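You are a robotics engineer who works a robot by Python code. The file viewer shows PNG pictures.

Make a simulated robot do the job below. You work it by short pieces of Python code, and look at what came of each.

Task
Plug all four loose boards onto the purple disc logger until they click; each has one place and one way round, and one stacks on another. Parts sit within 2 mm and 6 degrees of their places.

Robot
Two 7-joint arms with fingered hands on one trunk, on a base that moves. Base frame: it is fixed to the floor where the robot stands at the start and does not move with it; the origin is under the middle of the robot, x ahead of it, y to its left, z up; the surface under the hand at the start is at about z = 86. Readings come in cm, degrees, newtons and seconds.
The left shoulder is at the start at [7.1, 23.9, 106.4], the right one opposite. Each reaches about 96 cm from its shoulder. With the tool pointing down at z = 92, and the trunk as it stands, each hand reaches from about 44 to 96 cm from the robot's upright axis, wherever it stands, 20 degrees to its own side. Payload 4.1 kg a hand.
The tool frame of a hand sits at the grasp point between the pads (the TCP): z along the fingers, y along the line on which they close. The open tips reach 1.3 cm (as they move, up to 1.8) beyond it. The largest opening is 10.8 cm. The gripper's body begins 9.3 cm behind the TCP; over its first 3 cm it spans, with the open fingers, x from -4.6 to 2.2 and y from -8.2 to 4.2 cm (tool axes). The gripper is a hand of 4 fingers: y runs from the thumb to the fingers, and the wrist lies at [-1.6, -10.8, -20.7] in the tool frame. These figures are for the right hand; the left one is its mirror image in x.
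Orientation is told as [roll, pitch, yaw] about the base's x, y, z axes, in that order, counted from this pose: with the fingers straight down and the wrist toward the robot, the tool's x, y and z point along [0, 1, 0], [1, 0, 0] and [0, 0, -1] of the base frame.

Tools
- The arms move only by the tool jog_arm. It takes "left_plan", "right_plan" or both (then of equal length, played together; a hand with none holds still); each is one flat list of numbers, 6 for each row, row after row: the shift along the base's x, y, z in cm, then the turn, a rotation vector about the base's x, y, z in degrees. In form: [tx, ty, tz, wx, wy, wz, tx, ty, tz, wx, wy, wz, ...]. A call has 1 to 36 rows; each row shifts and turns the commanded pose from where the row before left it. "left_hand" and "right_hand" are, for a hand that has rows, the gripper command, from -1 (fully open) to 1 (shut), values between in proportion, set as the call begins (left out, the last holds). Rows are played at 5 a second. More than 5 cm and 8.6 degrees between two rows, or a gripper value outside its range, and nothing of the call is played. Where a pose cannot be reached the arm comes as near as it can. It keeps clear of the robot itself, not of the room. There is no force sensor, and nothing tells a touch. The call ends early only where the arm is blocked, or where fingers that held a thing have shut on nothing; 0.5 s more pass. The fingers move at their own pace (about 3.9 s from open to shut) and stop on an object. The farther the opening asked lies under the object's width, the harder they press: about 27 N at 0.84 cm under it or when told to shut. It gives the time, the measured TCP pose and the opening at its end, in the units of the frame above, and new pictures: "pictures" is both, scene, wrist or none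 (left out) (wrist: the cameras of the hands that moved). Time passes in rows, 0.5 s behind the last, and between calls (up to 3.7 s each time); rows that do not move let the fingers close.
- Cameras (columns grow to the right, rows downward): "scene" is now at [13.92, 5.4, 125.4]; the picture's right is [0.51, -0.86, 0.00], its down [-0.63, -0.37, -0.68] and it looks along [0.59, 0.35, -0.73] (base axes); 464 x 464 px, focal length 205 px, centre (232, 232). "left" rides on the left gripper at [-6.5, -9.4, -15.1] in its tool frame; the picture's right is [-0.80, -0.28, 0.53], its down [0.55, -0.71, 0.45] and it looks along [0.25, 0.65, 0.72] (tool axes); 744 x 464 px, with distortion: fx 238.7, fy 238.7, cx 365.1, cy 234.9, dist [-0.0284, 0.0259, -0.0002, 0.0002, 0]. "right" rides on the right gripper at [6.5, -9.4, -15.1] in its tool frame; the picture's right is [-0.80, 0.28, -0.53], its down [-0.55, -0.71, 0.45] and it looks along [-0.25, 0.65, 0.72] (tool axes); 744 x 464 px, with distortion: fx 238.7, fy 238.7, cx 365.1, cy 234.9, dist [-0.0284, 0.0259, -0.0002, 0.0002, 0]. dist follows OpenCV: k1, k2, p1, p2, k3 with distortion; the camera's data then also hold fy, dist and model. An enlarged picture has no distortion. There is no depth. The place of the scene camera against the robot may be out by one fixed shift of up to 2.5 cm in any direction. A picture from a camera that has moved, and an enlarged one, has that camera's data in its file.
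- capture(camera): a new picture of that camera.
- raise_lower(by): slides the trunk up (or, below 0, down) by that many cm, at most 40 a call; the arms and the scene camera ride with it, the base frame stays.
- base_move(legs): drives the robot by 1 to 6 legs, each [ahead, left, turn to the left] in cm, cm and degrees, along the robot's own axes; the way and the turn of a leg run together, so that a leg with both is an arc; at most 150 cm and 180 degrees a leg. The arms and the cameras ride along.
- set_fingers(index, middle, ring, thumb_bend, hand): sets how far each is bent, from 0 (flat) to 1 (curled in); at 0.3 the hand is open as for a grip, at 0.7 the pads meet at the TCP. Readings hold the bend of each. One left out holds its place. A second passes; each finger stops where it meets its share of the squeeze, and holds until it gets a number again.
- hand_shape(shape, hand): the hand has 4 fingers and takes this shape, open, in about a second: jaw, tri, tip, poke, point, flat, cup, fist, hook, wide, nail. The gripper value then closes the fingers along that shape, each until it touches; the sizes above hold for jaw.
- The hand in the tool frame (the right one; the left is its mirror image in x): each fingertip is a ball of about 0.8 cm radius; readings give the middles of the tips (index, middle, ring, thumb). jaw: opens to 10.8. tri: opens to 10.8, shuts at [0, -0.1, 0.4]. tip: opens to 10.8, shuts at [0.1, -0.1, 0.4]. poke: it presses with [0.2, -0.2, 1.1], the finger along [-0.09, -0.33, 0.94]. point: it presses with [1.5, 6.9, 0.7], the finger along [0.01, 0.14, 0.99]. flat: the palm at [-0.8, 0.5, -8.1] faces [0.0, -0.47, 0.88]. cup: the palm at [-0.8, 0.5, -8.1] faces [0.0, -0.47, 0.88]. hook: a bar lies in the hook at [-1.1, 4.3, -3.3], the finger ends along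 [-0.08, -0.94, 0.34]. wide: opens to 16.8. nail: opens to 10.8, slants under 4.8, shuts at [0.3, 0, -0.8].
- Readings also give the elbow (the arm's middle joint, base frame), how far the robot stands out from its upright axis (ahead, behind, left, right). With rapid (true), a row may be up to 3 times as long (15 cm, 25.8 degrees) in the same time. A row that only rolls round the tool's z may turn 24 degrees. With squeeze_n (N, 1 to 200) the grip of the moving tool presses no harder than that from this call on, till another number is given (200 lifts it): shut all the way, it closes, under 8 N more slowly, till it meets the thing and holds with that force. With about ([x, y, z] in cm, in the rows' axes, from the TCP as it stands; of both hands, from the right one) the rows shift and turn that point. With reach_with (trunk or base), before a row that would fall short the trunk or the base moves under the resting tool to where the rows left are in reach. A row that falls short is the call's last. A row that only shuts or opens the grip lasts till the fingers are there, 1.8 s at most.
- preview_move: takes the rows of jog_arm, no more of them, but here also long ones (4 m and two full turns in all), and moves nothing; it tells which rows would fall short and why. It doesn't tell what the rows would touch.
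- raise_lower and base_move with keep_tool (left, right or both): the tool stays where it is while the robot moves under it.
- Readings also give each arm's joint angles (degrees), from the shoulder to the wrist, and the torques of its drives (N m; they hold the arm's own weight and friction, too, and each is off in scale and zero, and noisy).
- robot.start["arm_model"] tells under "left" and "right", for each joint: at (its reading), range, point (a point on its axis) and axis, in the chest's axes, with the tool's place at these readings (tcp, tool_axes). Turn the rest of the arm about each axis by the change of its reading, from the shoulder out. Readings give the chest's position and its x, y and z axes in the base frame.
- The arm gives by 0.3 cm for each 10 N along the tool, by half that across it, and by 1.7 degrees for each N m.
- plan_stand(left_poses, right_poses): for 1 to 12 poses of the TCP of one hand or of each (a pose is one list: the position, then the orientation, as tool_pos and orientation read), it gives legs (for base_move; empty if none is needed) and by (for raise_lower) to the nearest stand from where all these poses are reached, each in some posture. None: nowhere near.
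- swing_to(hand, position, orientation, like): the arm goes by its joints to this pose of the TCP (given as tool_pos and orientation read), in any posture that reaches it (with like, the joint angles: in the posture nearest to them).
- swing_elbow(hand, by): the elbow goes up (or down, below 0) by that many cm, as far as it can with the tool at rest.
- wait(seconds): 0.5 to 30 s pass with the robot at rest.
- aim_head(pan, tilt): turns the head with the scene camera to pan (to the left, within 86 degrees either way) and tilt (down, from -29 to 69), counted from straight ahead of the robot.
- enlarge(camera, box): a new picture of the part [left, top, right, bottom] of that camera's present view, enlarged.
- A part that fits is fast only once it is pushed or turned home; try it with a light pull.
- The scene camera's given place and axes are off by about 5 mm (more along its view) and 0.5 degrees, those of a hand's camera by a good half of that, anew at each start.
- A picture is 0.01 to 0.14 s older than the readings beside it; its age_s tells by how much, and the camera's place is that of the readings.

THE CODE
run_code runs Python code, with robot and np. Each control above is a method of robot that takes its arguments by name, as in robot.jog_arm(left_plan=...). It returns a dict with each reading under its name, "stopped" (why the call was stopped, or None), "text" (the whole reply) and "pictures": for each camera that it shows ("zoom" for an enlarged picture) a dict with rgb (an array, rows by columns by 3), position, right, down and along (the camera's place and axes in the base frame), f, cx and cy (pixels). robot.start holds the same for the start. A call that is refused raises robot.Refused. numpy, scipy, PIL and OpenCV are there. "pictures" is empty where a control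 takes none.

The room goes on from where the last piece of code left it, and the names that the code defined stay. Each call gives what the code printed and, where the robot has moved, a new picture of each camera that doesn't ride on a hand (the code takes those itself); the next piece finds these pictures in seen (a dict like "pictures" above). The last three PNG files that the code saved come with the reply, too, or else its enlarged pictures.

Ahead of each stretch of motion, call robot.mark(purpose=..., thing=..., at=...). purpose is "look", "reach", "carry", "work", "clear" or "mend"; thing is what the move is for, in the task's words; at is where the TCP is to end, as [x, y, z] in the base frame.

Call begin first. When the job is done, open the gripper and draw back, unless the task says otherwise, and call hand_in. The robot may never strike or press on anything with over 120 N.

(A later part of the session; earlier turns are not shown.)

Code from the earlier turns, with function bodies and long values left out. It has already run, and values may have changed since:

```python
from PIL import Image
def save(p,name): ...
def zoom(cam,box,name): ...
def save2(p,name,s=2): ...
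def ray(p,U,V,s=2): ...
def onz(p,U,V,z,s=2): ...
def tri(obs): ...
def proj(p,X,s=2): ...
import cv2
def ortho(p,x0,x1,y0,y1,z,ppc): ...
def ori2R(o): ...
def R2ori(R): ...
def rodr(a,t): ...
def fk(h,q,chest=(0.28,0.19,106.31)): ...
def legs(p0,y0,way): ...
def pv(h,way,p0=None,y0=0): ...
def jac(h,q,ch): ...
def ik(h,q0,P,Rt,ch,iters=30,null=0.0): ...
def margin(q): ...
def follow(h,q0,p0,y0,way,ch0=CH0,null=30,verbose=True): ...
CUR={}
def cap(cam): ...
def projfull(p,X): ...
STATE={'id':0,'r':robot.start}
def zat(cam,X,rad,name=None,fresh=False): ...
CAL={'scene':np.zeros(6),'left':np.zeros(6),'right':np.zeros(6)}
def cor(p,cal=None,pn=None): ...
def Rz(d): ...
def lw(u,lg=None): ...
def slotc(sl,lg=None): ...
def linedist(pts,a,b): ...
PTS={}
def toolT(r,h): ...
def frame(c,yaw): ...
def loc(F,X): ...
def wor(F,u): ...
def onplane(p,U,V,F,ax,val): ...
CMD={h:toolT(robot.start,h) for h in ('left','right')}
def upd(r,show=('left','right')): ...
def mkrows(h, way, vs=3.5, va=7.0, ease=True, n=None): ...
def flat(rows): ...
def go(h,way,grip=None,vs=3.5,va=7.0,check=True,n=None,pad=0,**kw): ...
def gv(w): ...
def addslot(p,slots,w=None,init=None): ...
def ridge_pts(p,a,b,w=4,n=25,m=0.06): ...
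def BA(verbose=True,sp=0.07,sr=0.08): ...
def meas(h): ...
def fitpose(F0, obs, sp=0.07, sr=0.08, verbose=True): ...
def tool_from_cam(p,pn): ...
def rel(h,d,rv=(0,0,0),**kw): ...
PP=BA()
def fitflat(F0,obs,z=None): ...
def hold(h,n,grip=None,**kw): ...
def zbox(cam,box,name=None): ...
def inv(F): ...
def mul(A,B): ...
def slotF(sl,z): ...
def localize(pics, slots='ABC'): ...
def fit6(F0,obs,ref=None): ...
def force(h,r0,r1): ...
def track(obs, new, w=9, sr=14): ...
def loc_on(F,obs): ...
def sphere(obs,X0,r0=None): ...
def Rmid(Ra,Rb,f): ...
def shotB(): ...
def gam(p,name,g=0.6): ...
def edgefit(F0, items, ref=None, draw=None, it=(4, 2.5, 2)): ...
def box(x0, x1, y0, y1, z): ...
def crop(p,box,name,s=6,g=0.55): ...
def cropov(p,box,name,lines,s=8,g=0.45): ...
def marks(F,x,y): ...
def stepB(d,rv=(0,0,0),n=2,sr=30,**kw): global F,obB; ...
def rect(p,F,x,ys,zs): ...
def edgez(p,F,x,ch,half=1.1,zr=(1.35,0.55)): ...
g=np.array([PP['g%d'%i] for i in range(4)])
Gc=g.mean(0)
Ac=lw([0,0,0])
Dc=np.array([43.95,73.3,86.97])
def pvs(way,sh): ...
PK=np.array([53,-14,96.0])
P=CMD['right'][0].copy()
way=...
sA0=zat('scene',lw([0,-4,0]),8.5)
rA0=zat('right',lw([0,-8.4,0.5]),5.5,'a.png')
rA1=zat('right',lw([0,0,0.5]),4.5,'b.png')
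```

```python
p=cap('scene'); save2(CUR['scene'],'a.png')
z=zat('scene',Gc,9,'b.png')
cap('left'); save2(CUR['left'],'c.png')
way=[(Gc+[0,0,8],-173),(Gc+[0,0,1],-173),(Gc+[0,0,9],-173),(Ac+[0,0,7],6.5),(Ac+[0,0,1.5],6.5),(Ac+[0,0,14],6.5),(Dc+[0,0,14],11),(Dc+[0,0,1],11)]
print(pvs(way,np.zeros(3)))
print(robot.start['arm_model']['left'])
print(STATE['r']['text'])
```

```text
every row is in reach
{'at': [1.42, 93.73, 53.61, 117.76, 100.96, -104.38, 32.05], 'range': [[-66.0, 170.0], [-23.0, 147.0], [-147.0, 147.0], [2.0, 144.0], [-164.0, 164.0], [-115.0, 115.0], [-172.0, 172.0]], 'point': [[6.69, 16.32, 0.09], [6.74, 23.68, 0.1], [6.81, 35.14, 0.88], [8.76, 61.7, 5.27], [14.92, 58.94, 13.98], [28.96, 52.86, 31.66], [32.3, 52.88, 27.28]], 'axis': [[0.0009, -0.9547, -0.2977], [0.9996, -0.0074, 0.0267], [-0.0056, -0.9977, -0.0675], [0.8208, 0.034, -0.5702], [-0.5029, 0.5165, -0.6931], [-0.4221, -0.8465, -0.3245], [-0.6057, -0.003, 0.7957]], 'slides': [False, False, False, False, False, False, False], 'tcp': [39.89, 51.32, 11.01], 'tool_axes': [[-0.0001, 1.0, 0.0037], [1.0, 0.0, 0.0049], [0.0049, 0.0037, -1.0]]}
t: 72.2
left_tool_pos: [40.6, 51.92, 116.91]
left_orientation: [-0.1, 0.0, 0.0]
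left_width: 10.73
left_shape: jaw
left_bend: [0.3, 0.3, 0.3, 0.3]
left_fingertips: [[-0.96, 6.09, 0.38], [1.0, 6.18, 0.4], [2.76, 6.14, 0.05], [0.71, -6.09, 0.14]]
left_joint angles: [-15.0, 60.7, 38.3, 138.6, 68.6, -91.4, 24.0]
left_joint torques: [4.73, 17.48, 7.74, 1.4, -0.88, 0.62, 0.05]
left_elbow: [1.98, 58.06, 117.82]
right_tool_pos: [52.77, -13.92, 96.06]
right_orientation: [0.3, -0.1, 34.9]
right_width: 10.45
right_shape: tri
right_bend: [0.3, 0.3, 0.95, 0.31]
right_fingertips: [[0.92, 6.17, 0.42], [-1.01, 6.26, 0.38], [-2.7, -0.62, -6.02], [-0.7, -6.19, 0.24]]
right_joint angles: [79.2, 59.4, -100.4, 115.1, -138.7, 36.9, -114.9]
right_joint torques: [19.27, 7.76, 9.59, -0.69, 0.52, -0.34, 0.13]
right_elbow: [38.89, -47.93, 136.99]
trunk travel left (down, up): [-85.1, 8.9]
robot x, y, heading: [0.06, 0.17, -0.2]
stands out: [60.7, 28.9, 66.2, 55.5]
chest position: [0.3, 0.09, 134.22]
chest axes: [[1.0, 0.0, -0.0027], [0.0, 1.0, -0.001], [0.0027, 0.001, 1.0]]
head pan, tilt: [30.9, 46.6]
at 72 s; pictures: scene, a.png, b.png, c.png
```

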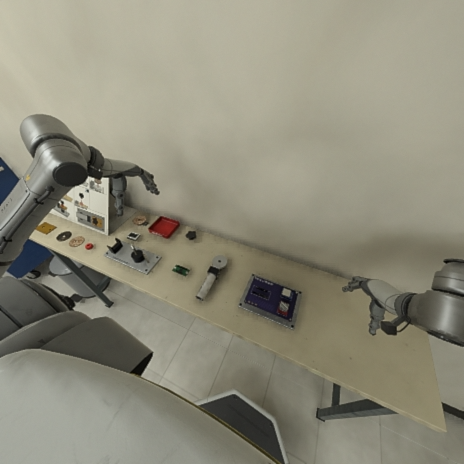

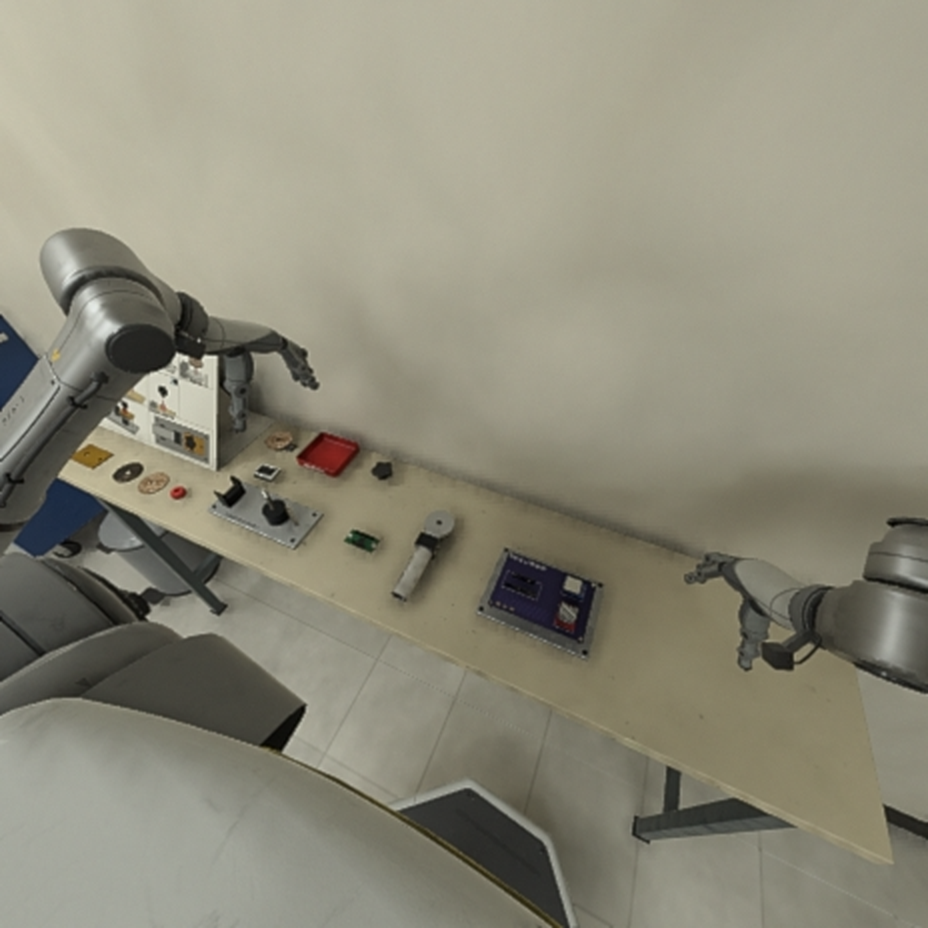

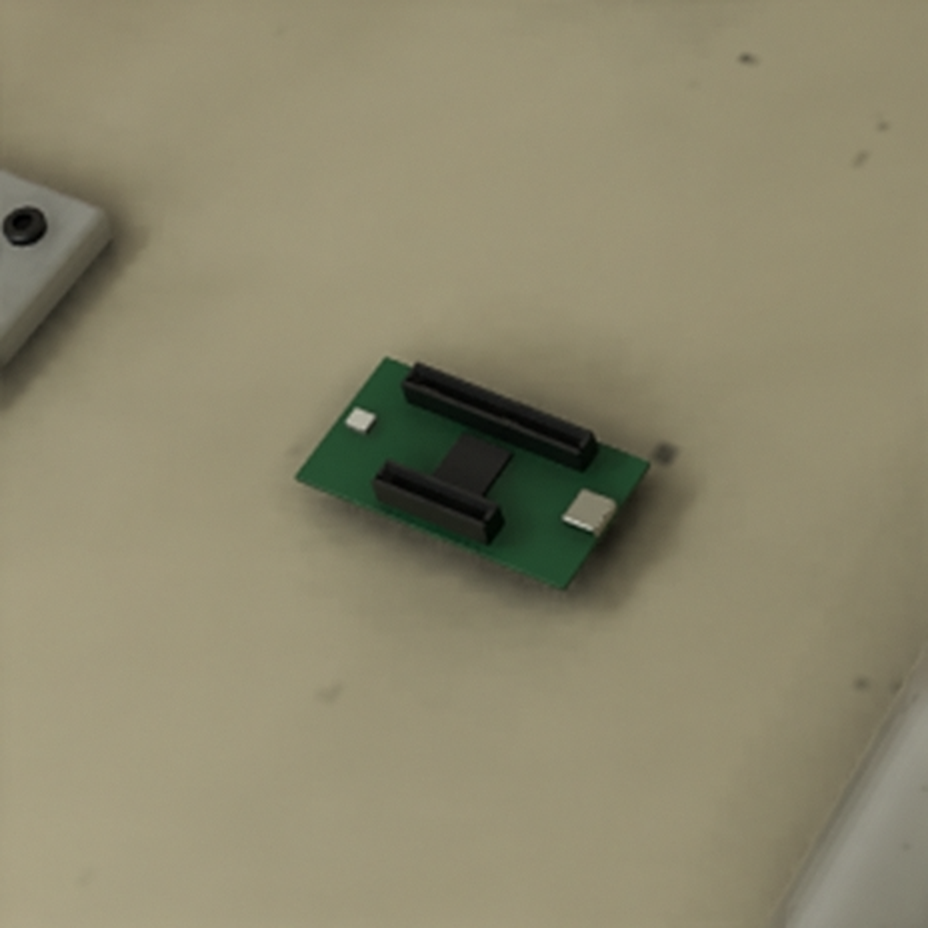

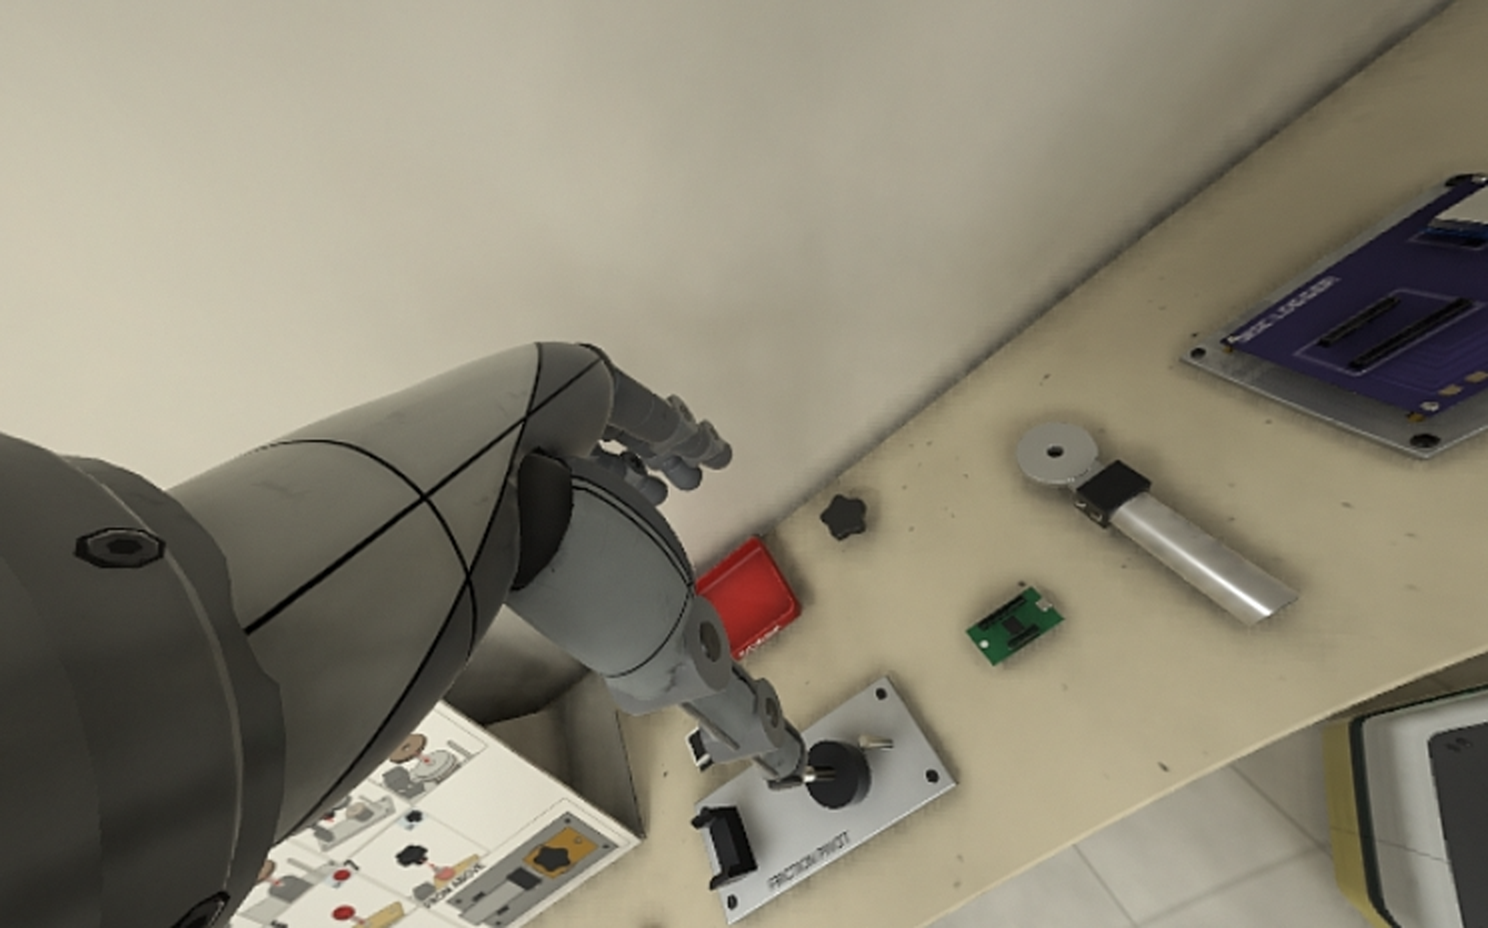

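```python
r=STATE['r']
q,w,o=follow('left',r['left_joint angles'],CMD['left'][0],0,[([41,49,110],-60),([41,46,102],-120),(Gc+[0,0,7],-173),(Gc+[0,0,1],-173),(Gc+[0,0,9],-173),([44,29,97],-85),(Ac+[0,0,7],6.5),(Ac+[0,0,1.5],6.5)],ch0=r['chest position'])
sG=zat('scene',Gc,6,'a.png'); sD=zat('scene',Dc,7,'b.png'); sA=zat('scene',lw([0,-4,0]),11,'c.png')
print(proj(cor(sG),wor(frame(Gc,6.7),[[-1.6,3.2,0],[1.6,3.2,0],[1.6,-3.2,0],[-1.6,-3.2,0]])))
```

```text
[ 41.  49. 110.] -60 [-17.  73.  26. 120. 105. -78. -41.] m 8 elbow [  3.  61. 125.]
   [ 41.  46. 102.] -120 [ 13.  80. -16. 109. 116. -92. -94.] m 23 elbow [ 14.  61. 128.]
   [41.04  43.781 93.977] -173 [  41.   76.  -61.  110.  103.  -96. -132.] m 18 elbow [ 24.  58. 129.]
   [41.04  43.781 87.977] -173 [  43.   72.  -71.  104.  100.  -89. -135.] m 21 elbow [ 26.  57. 127.]
   [41.04  43.781 95.977] -173 [  51.   79.  -73.  112.  108.  -92. -133.] m 23 elbow [ 25.  58. 133.]
   [44. 29. 97.] -85 [ 51.  85. -78. 128. 101. -34. -46.] m 16 elbow [ 22.  59. 135.]
   [47.417 13.367 95.217] 6.5 [ 30.  42. -68. 134.   5. -99.  87.] m 6 elbow [ 27.  46. 109.]
   [47.417 13.367 89.717] 6.5 [ 27.  41. -71. 127.   0. -91.  88.] m 14 elbow [ 25.  45. 108.]
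[[188.576 508.866]
 [327.809 323.587]
 [734.57  484.495]
 [602.781 678.347]]
at 72 s; pictures: a.png, b.png, c.png
```

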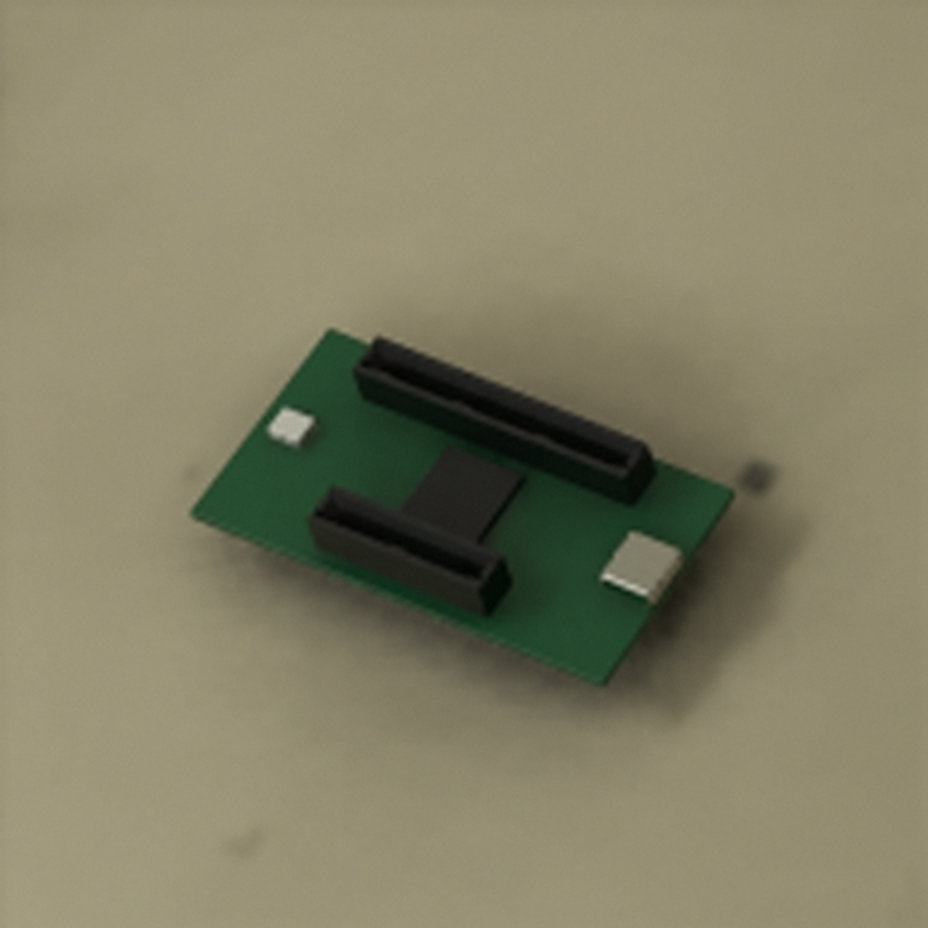

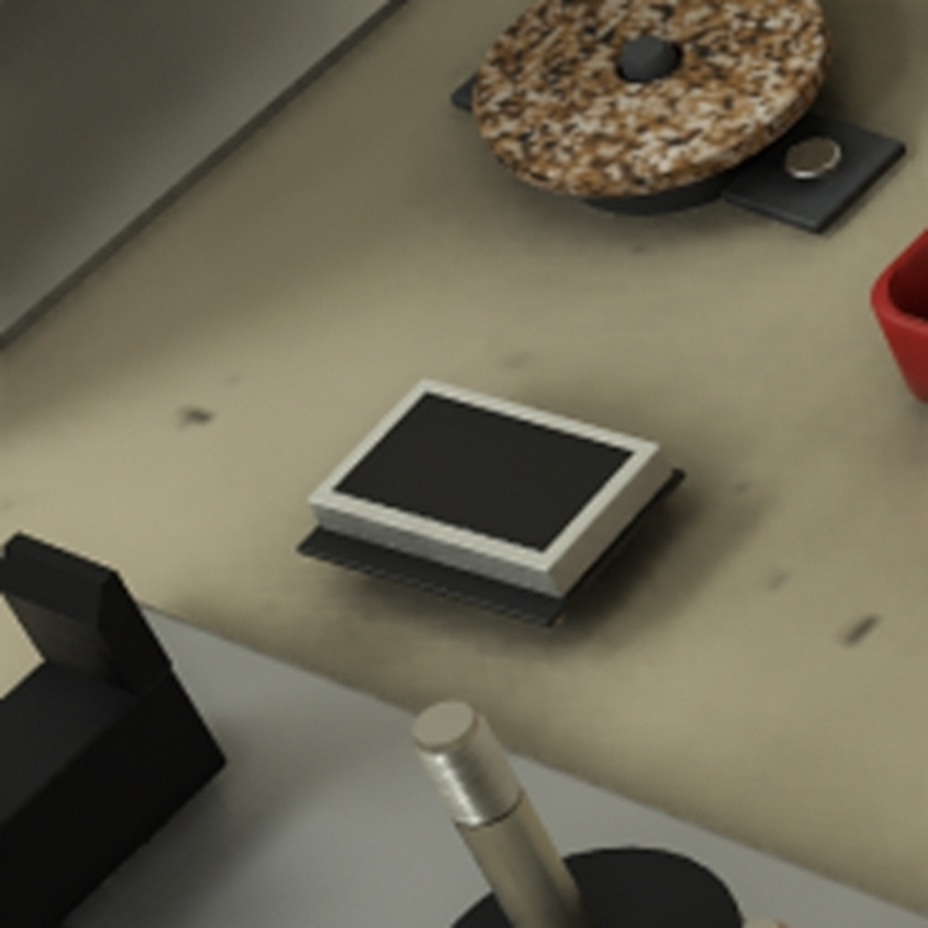

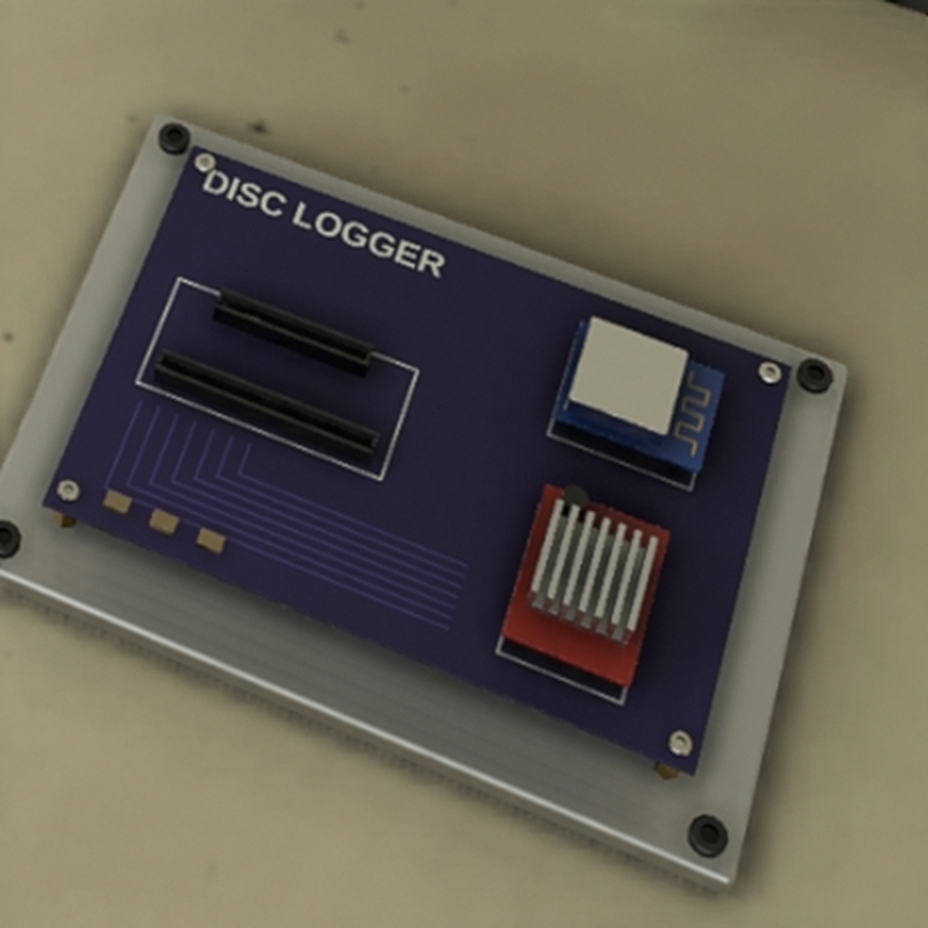

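```python
r=STATE['r']
tp,tR,pts,axs=fk('left',np.array(r['left_joint angles']),np.array(r['chest position']))
W=pts[5]; a7=axs[6]; print(tp,W,a7)
zz=zat('scene',W+a7*3,16); q=cor(zz)
im=cv2.resize(zz['rgb'],None,fx=2,fy=2,interpolation=cv2.INTER_CUBIC).copy()
u=np.cross(a7,[0,1,0]);u/=np.linalg.norm(u);v=np.cross(a7,u)
for d,c in [(0,(0,0,255)),(6,(255,0,0)),(8,(0,255,0)),(10,(255,255,0))]:
    P=[W+a7*d+4*(u*np.cos(t)+v*np.sin(t)) for t in np.linspace(0,6.283,40)]
    cv2.polylines(im,[np.round(proj(q,P)).astype(np.int32)],True,c,1)
Image.fromarray(im).save('a.png')
zz=zat('right',[58,60,88],45,'b.png')
```

```text
[ 40.188  51.659 117.052] [ 29.354  53.264 137.748] [-0.602 -0.001  0.799]
at 72 s; pictures: a.png, b.png
```

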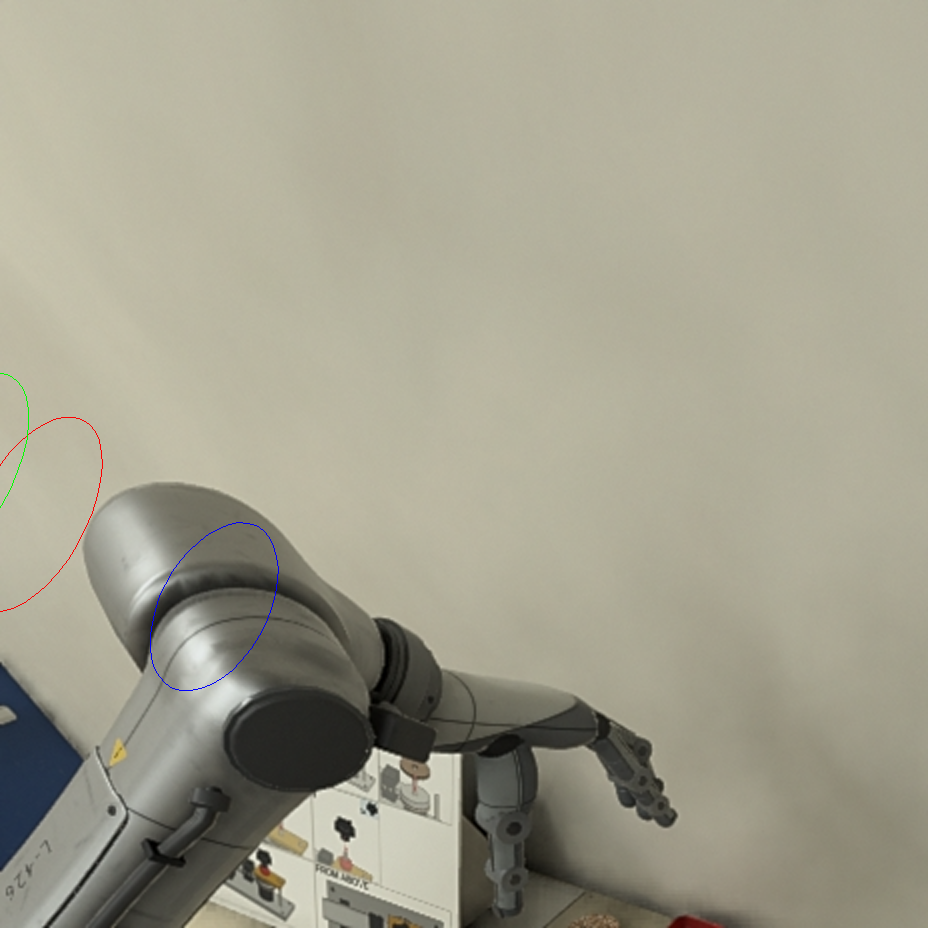

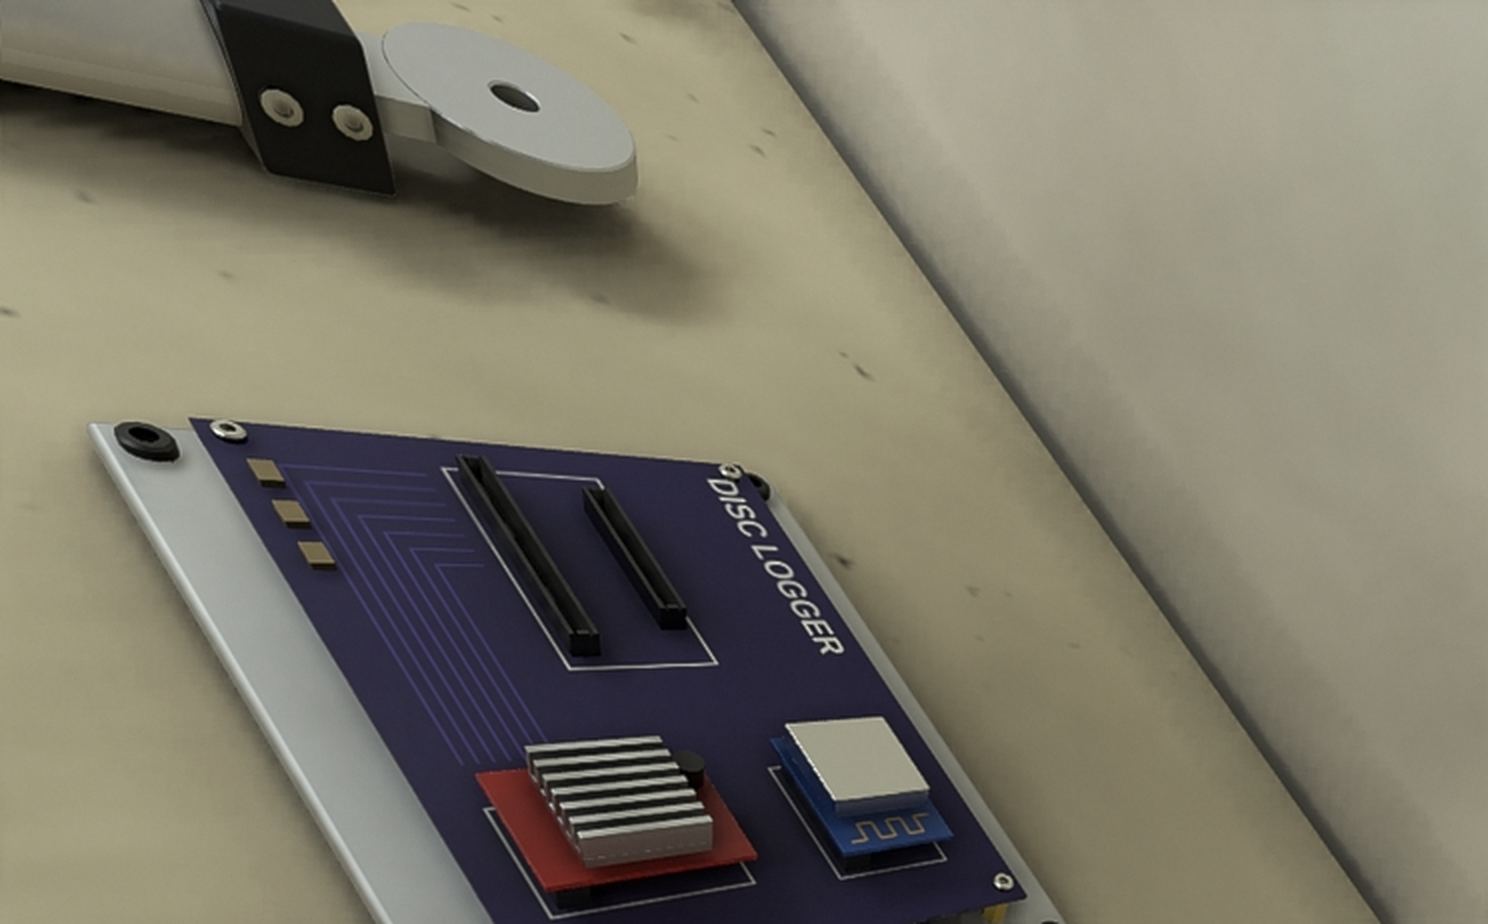

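```python
robot.mark(purpose='reach',thing='green board',at=[float(v) for v in Gc+[0,0,0.93]])
r=upd(robot.hand_shape(shape='tri',hand='left'),('left',))
p0=CMD['left'][0]; ph=Gc+[0,0,3.6]
r=go('left',[(p0+(ph-p0)*[.4,.4,.28],-58),(p0+(ph-p0)*[.8,.8,.58],-118),(ph+[0,0,3],-173.3),(ph,-173.3)],grip=gv(4.3),squeeze_n=5,va=7.2)
if r:
    cap('left'); save2(CUR['left'],'a.png')
    lG=zat('left',Gc+[0,0,1.3],5.5,'b.png'); sG2=zat('scene',Gc+[0,0,1.3],6,'c.png')
```

```text
t 73.1 stopped None chest [0.3, 0.09, 134.22] base [0.06, 0.17, -0.2]
left [40.56, 51.87, 116.84] [-0.1, 0.0, 0.0] w 10.5 cmd [ 40.65  51.95 116.94] [0. 0. 0.]
  tips [[-0.98, 6.16, 0.4], [1.0, 6.18, 0.4], [2.73, -0.66, -5.73], [0.71, -6.09, 0.14]] bend [0.3, 0.3, 0.94, 0.31]
  q [-15.0, 60.7, 38.4, 138.6, 68.7, -91.4, 24.0] tau [4.47, 17.56, 7.4, 1.12, -0.95, 0.66, 0.01] elbow [1.98, 58.06, 117.82]
t 79.6 stopped None chest [0.48, 0.07, 134.45] base [0.06, 0.17, -0.2]
left [40.82, 43.58, 90.64] [-0.2, 0.3, -173.1] w 4.44 cmd [41.04  43.781 90.577] [   0.     0.  -173.3]
  tips [[-0.87, 2.9, 0.38], [1.04, 3.03, 0.39], [2.72, -0.89, -5.87], [0.16, -3.03, 0.3]] bend [0.55, 0.54, 0.95, 0.53]
  q [30.3, 69.7, -50.6, 108.3, 95.6, -100.9, -131.5] tau [14.87, 15.25, 8.18, 1.81, -0.18, -0.71, 0.03] elbow [22.77, 57.68, 123.47]
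   left joints allow a turn about the tool's z of : [70.0, -120.0]
at 80 s; pictures: scene, a.png, b.png, c.png
```

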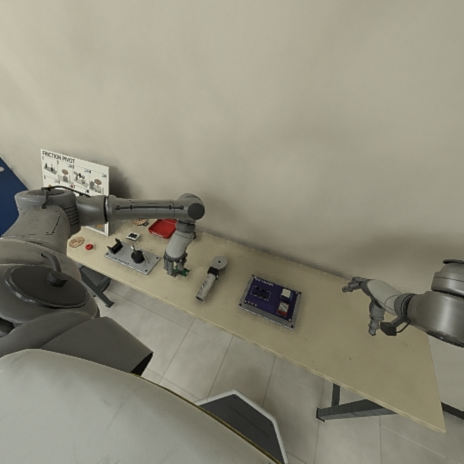

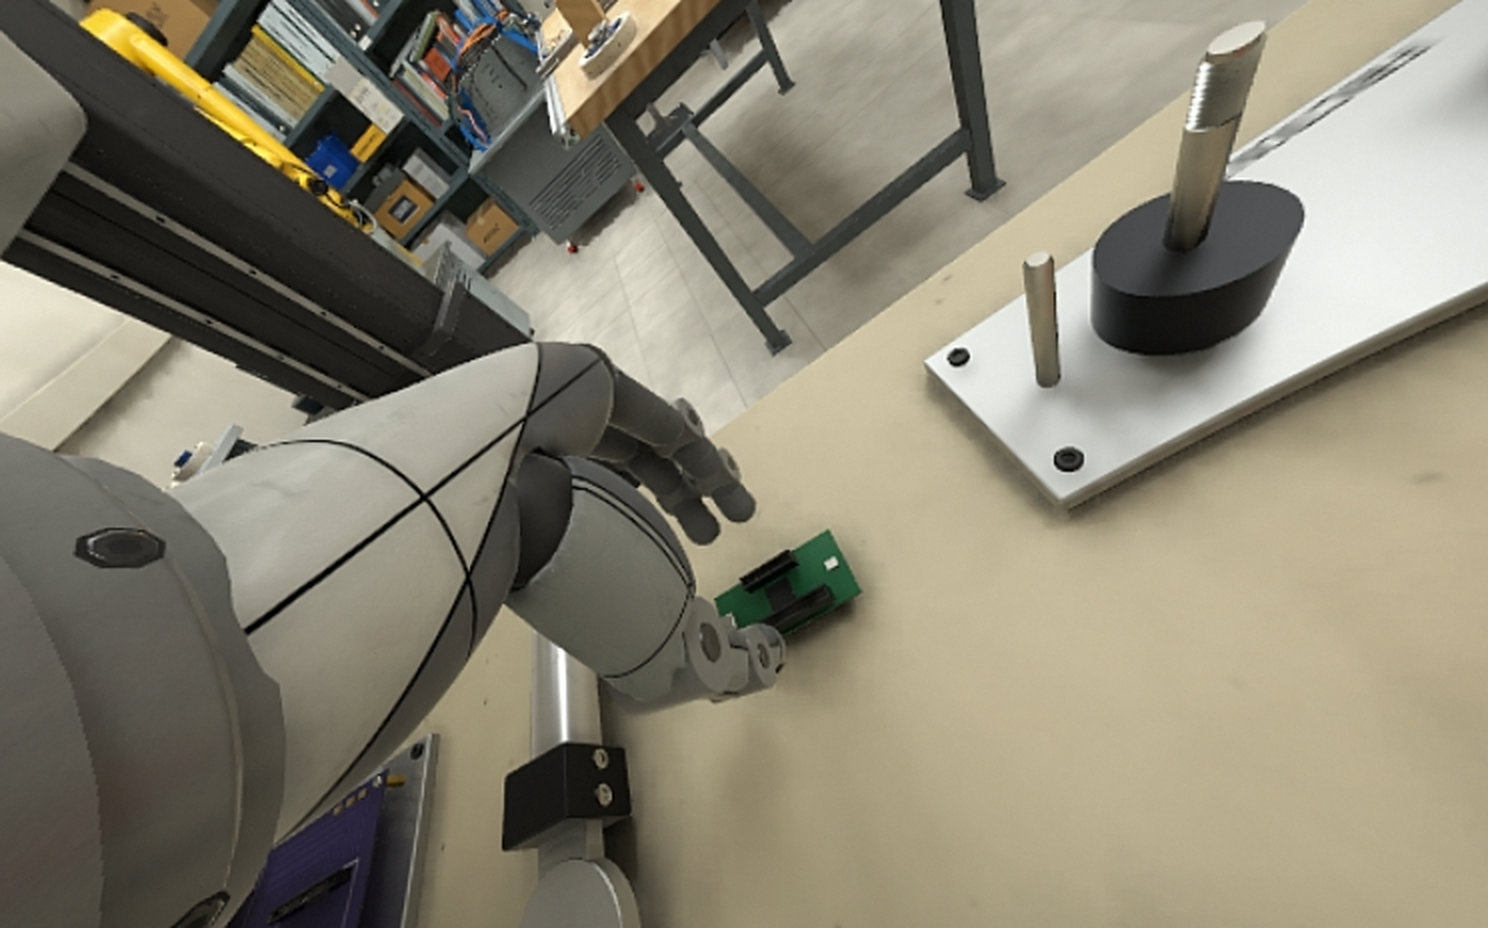

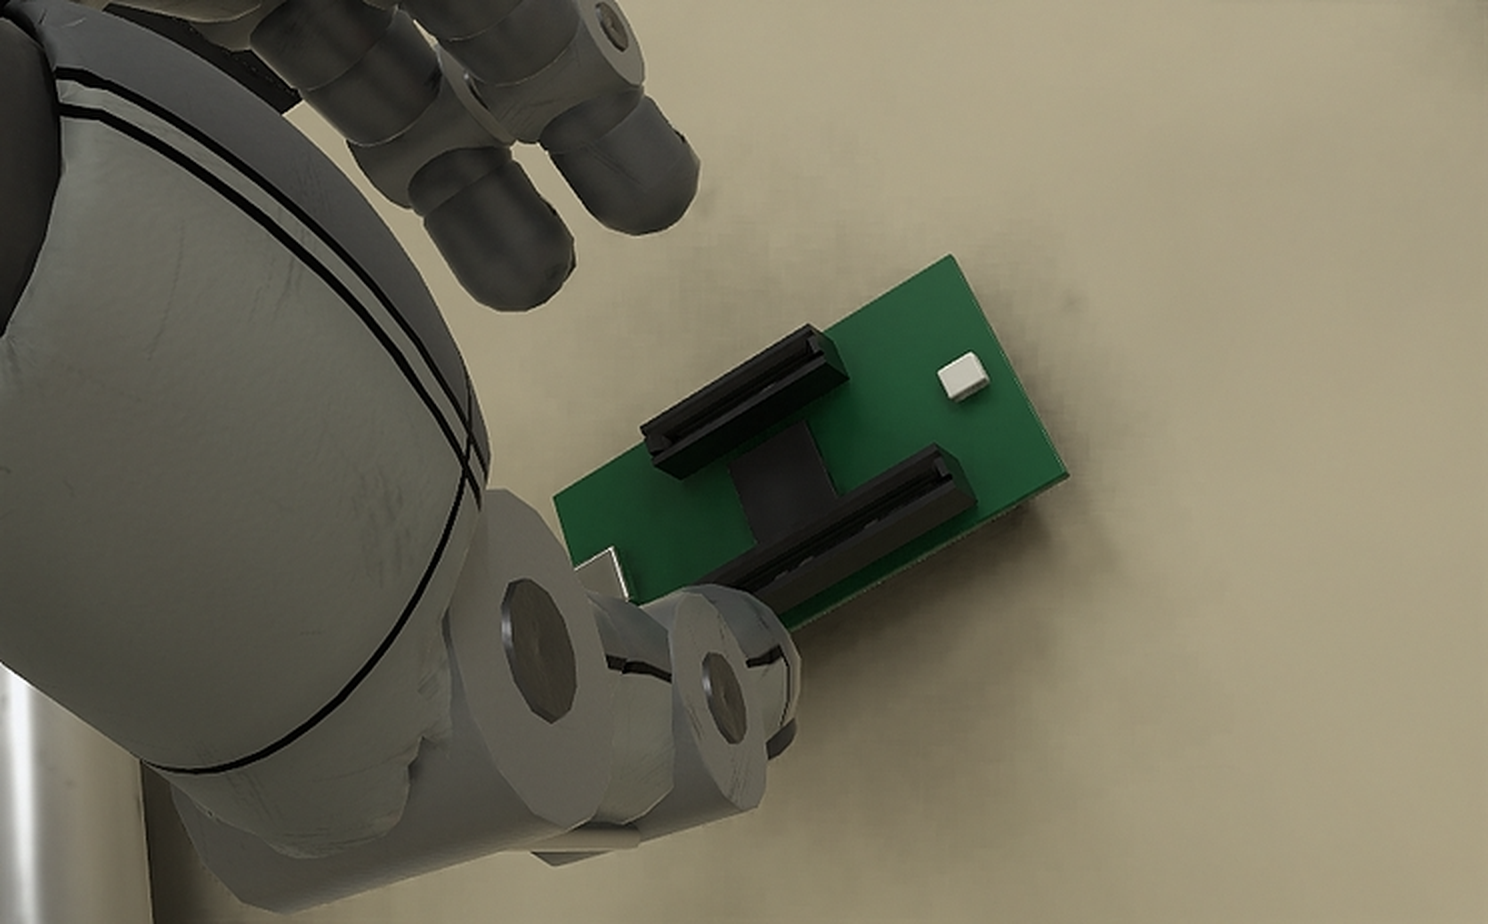

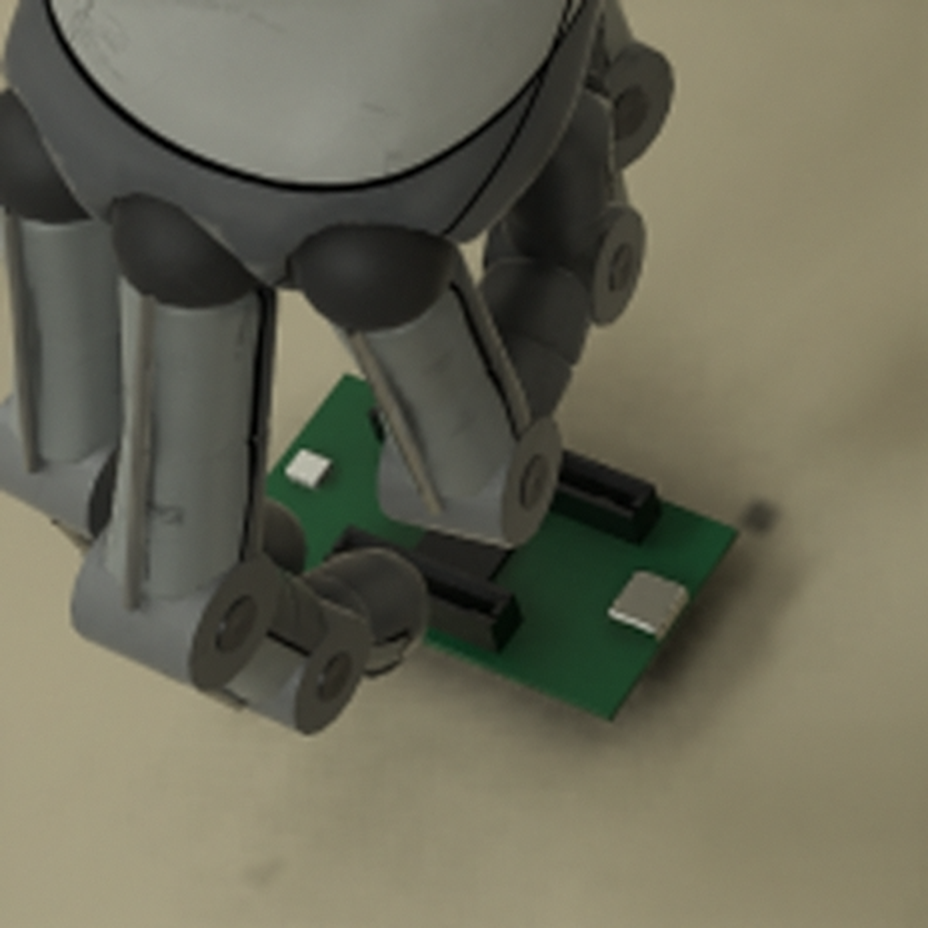

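```python
FG=frame(Gc,6.7)
oL=[(lG,[-1.6,3.2,0],950,254),(lG,[1.6,3.2,0],1068,473),(lG,[-1.6,-3.2,0],553,497)]
oS=[(sG2,[1.6,3.2,0],346,373),(sG2,[1.6,-3.2,0],741,531),(sG2,[-1.6,-3.2,0],613,717)]
for p,m,U,V in oL+oS: print(proj(cor(p),wor(FG,m))-[U,V])
F1,y1=fitflat(FG,oL); F2,y2=fitflat(FG,oS); F3,y3=fitflat(FG,oL+oS)
T=meas('left')
for F in (F1,F3): print('in tool',mul(inv(T),F)[0])
tips=np.array(STATE['r']['left_fingertips'])
for p,nm in ((lG,'a.png'),(sG2,'b.png')):
    q=cor(p); im=cv2.resize(p['rgb'],None,fx=2,fy=2,interpolation=cv2.INTER_CUBIC); im=(np.clip((im/255.)**.7,0,1)*255).astype(np.uint8).copy()
    for i,rad in ((0,.72),(1,.72),(3,.8)):
        X=wor(T,tips[i]); c=proj(q,X); d=(X-q['position'])@q['along']; cv2.circle(im,(int(round(c[0])),int(round(c[1]))),int(round(2*q['f']*rad/d)),(255,0,0),1); print(i,c,2*q['f']*rad/d,d)
    Image.fromarray(im).save(nm)
print(CAL['left'])
```

```text
[10.861 -7.895]
[10.959 -9.152]
[10.871 -6.821]
[-1.475 -4.535]
[-2.695 -6.523]
[-2.315 -4.388]
[41.112 43.637  6.626 87.056] [ 0.5 -0.3 -0.5  0.1  0.1  0.3]
[40.982 43.69   6.674 87.   ] [ 0.5  0.2 -0.4 -1.3 -0.1  1.1]
[41.034 43.652  6.518 86.983] [ 2.2 -3.7  0.4 -4.5  3.  -4.6  6.  -1.   4.4 -1.7  4.2  0.5]
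in tool [-0.009 -0.278  3.586]
in tool [-0.033 -0.202  3.658]
0 [633.174 158.423] 58.525614061048145 20.409525285015146
1 [510.068 232.561] 56.9492622805198 20.974459583273422
3 [721.165 647.446] 79.38367504636967 16.718802691167355
0 [246.202 568.586] 55.797954310029546 74.53692615487927
1 [365.436 627.988] 56.25181893863283 73.9355291699494
3 [563.764 243.937] 59.31180895817912 77.91230922088991
[-0.128 -0.065  0.189  0.304  0.018  0.268]
at 80 s; pictures: a.png, b.png
```

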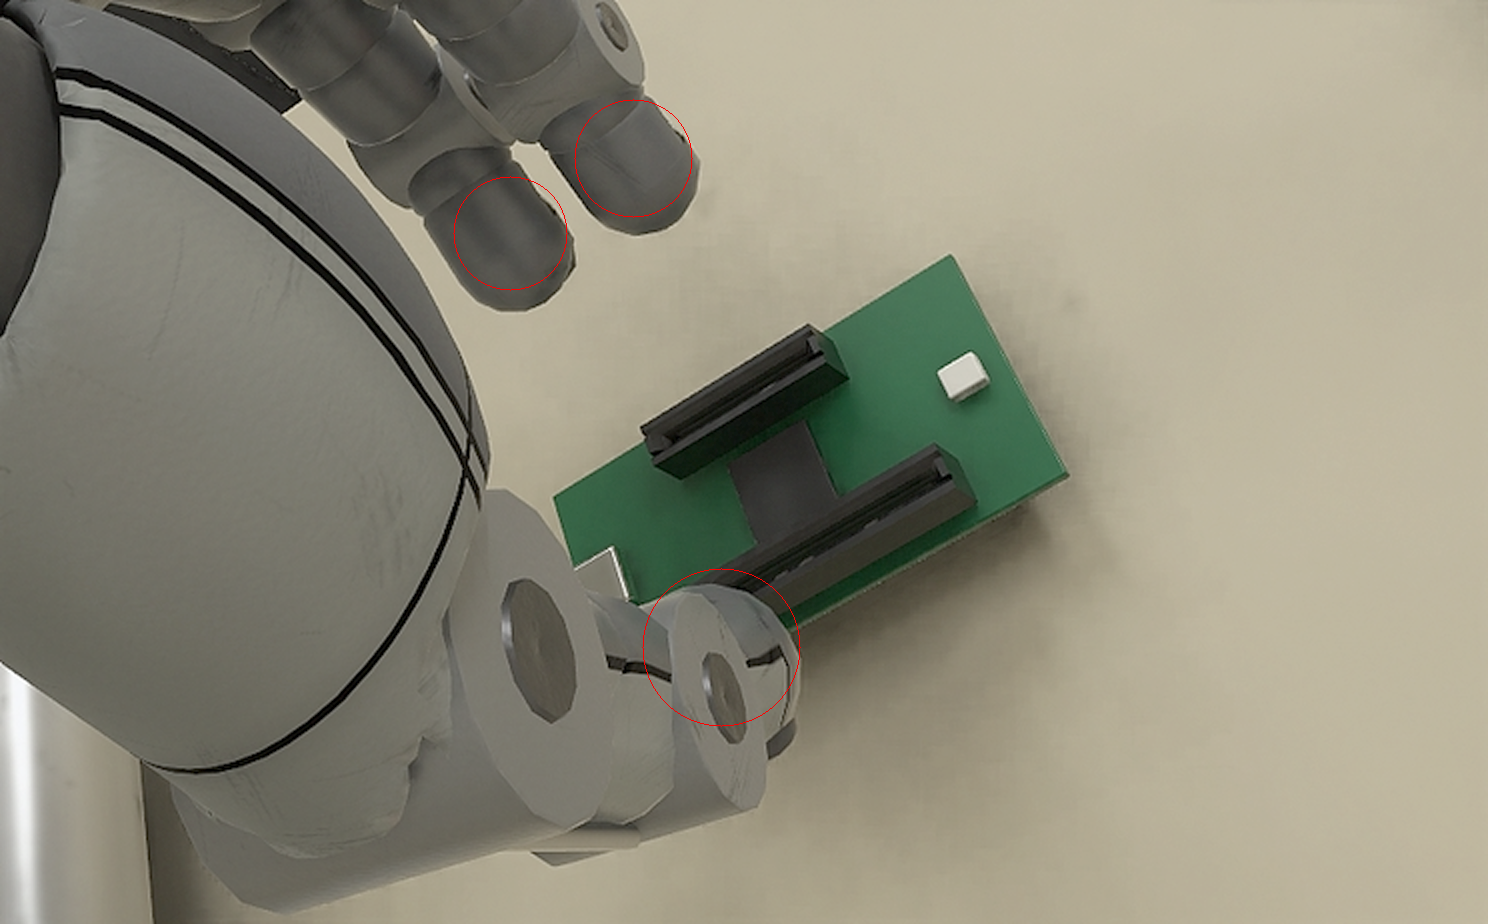

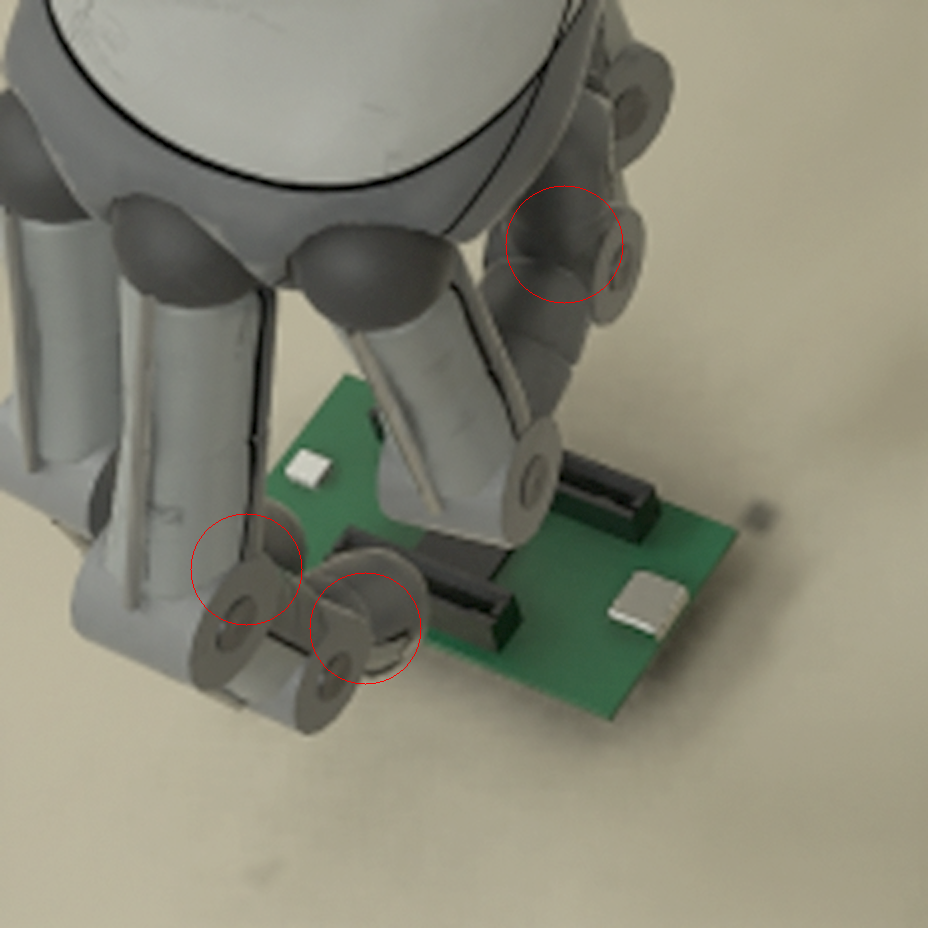

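```python
gp={k:loc(FG,tri([(cor(p),U,V) for p,U,V in PTS[k]])[0]) for k in ('g0','g1','g2','g3')}; print(gp)
def gk(m): return min(gp,key=lambda k:np.linalg.norm(gp[k]-m))
oS0=[(sG,[-1.6,3.2,0],190,513),(sG,[1.6,3.2,0],329,328),(sG,[1.6,-3.2,0],737,491),(sG,[-1.6,-3.2,0],605,683)]
lT=zbox('left',[330,225,400,280]); gam(lT,'a.png')
sT=zat('scene',wor(T,tips[1]),3.5); gam(sT,'b.png')
for p in (lT,sT):
    q=cor(p)
    for i,rad in ((0,.72),(1,.72)):
        X=wor(T,tips[i]); c=proj(q,X); d=(X-q['position'])@q['along']; print(i,c,2*q['f']*rad/d,d)
print(tool_from_cam(lG,{})[0],R2ori(tool_from_cam(lG,{})[1]),T[0])
```

```text
{'g0': array([1.593, 3.194, 0.004]), 'g1': array([ 1.581, -3.193, -0.002]), 'g2': array([-1.593, -3.206,  0.016]), 'g3': array([-1.59 ,  3.194,  0.04 ])}
0 [807.575 432.815] 141.37163700316114 20.409525285015146
1 [510.207 611.899] 137.563878036742 20.974459583273422
0 [328.251 423.025] 63.49282488744273 74.53692615487927
1 [463.928 490.619] 64.009280154358 73.9355291699494
[41.028 43.579 90.644] [  -0.029    0.015 -173.155] [40.82 43.58 90.64]
at 80 s; pictures: a.png, b.png
```

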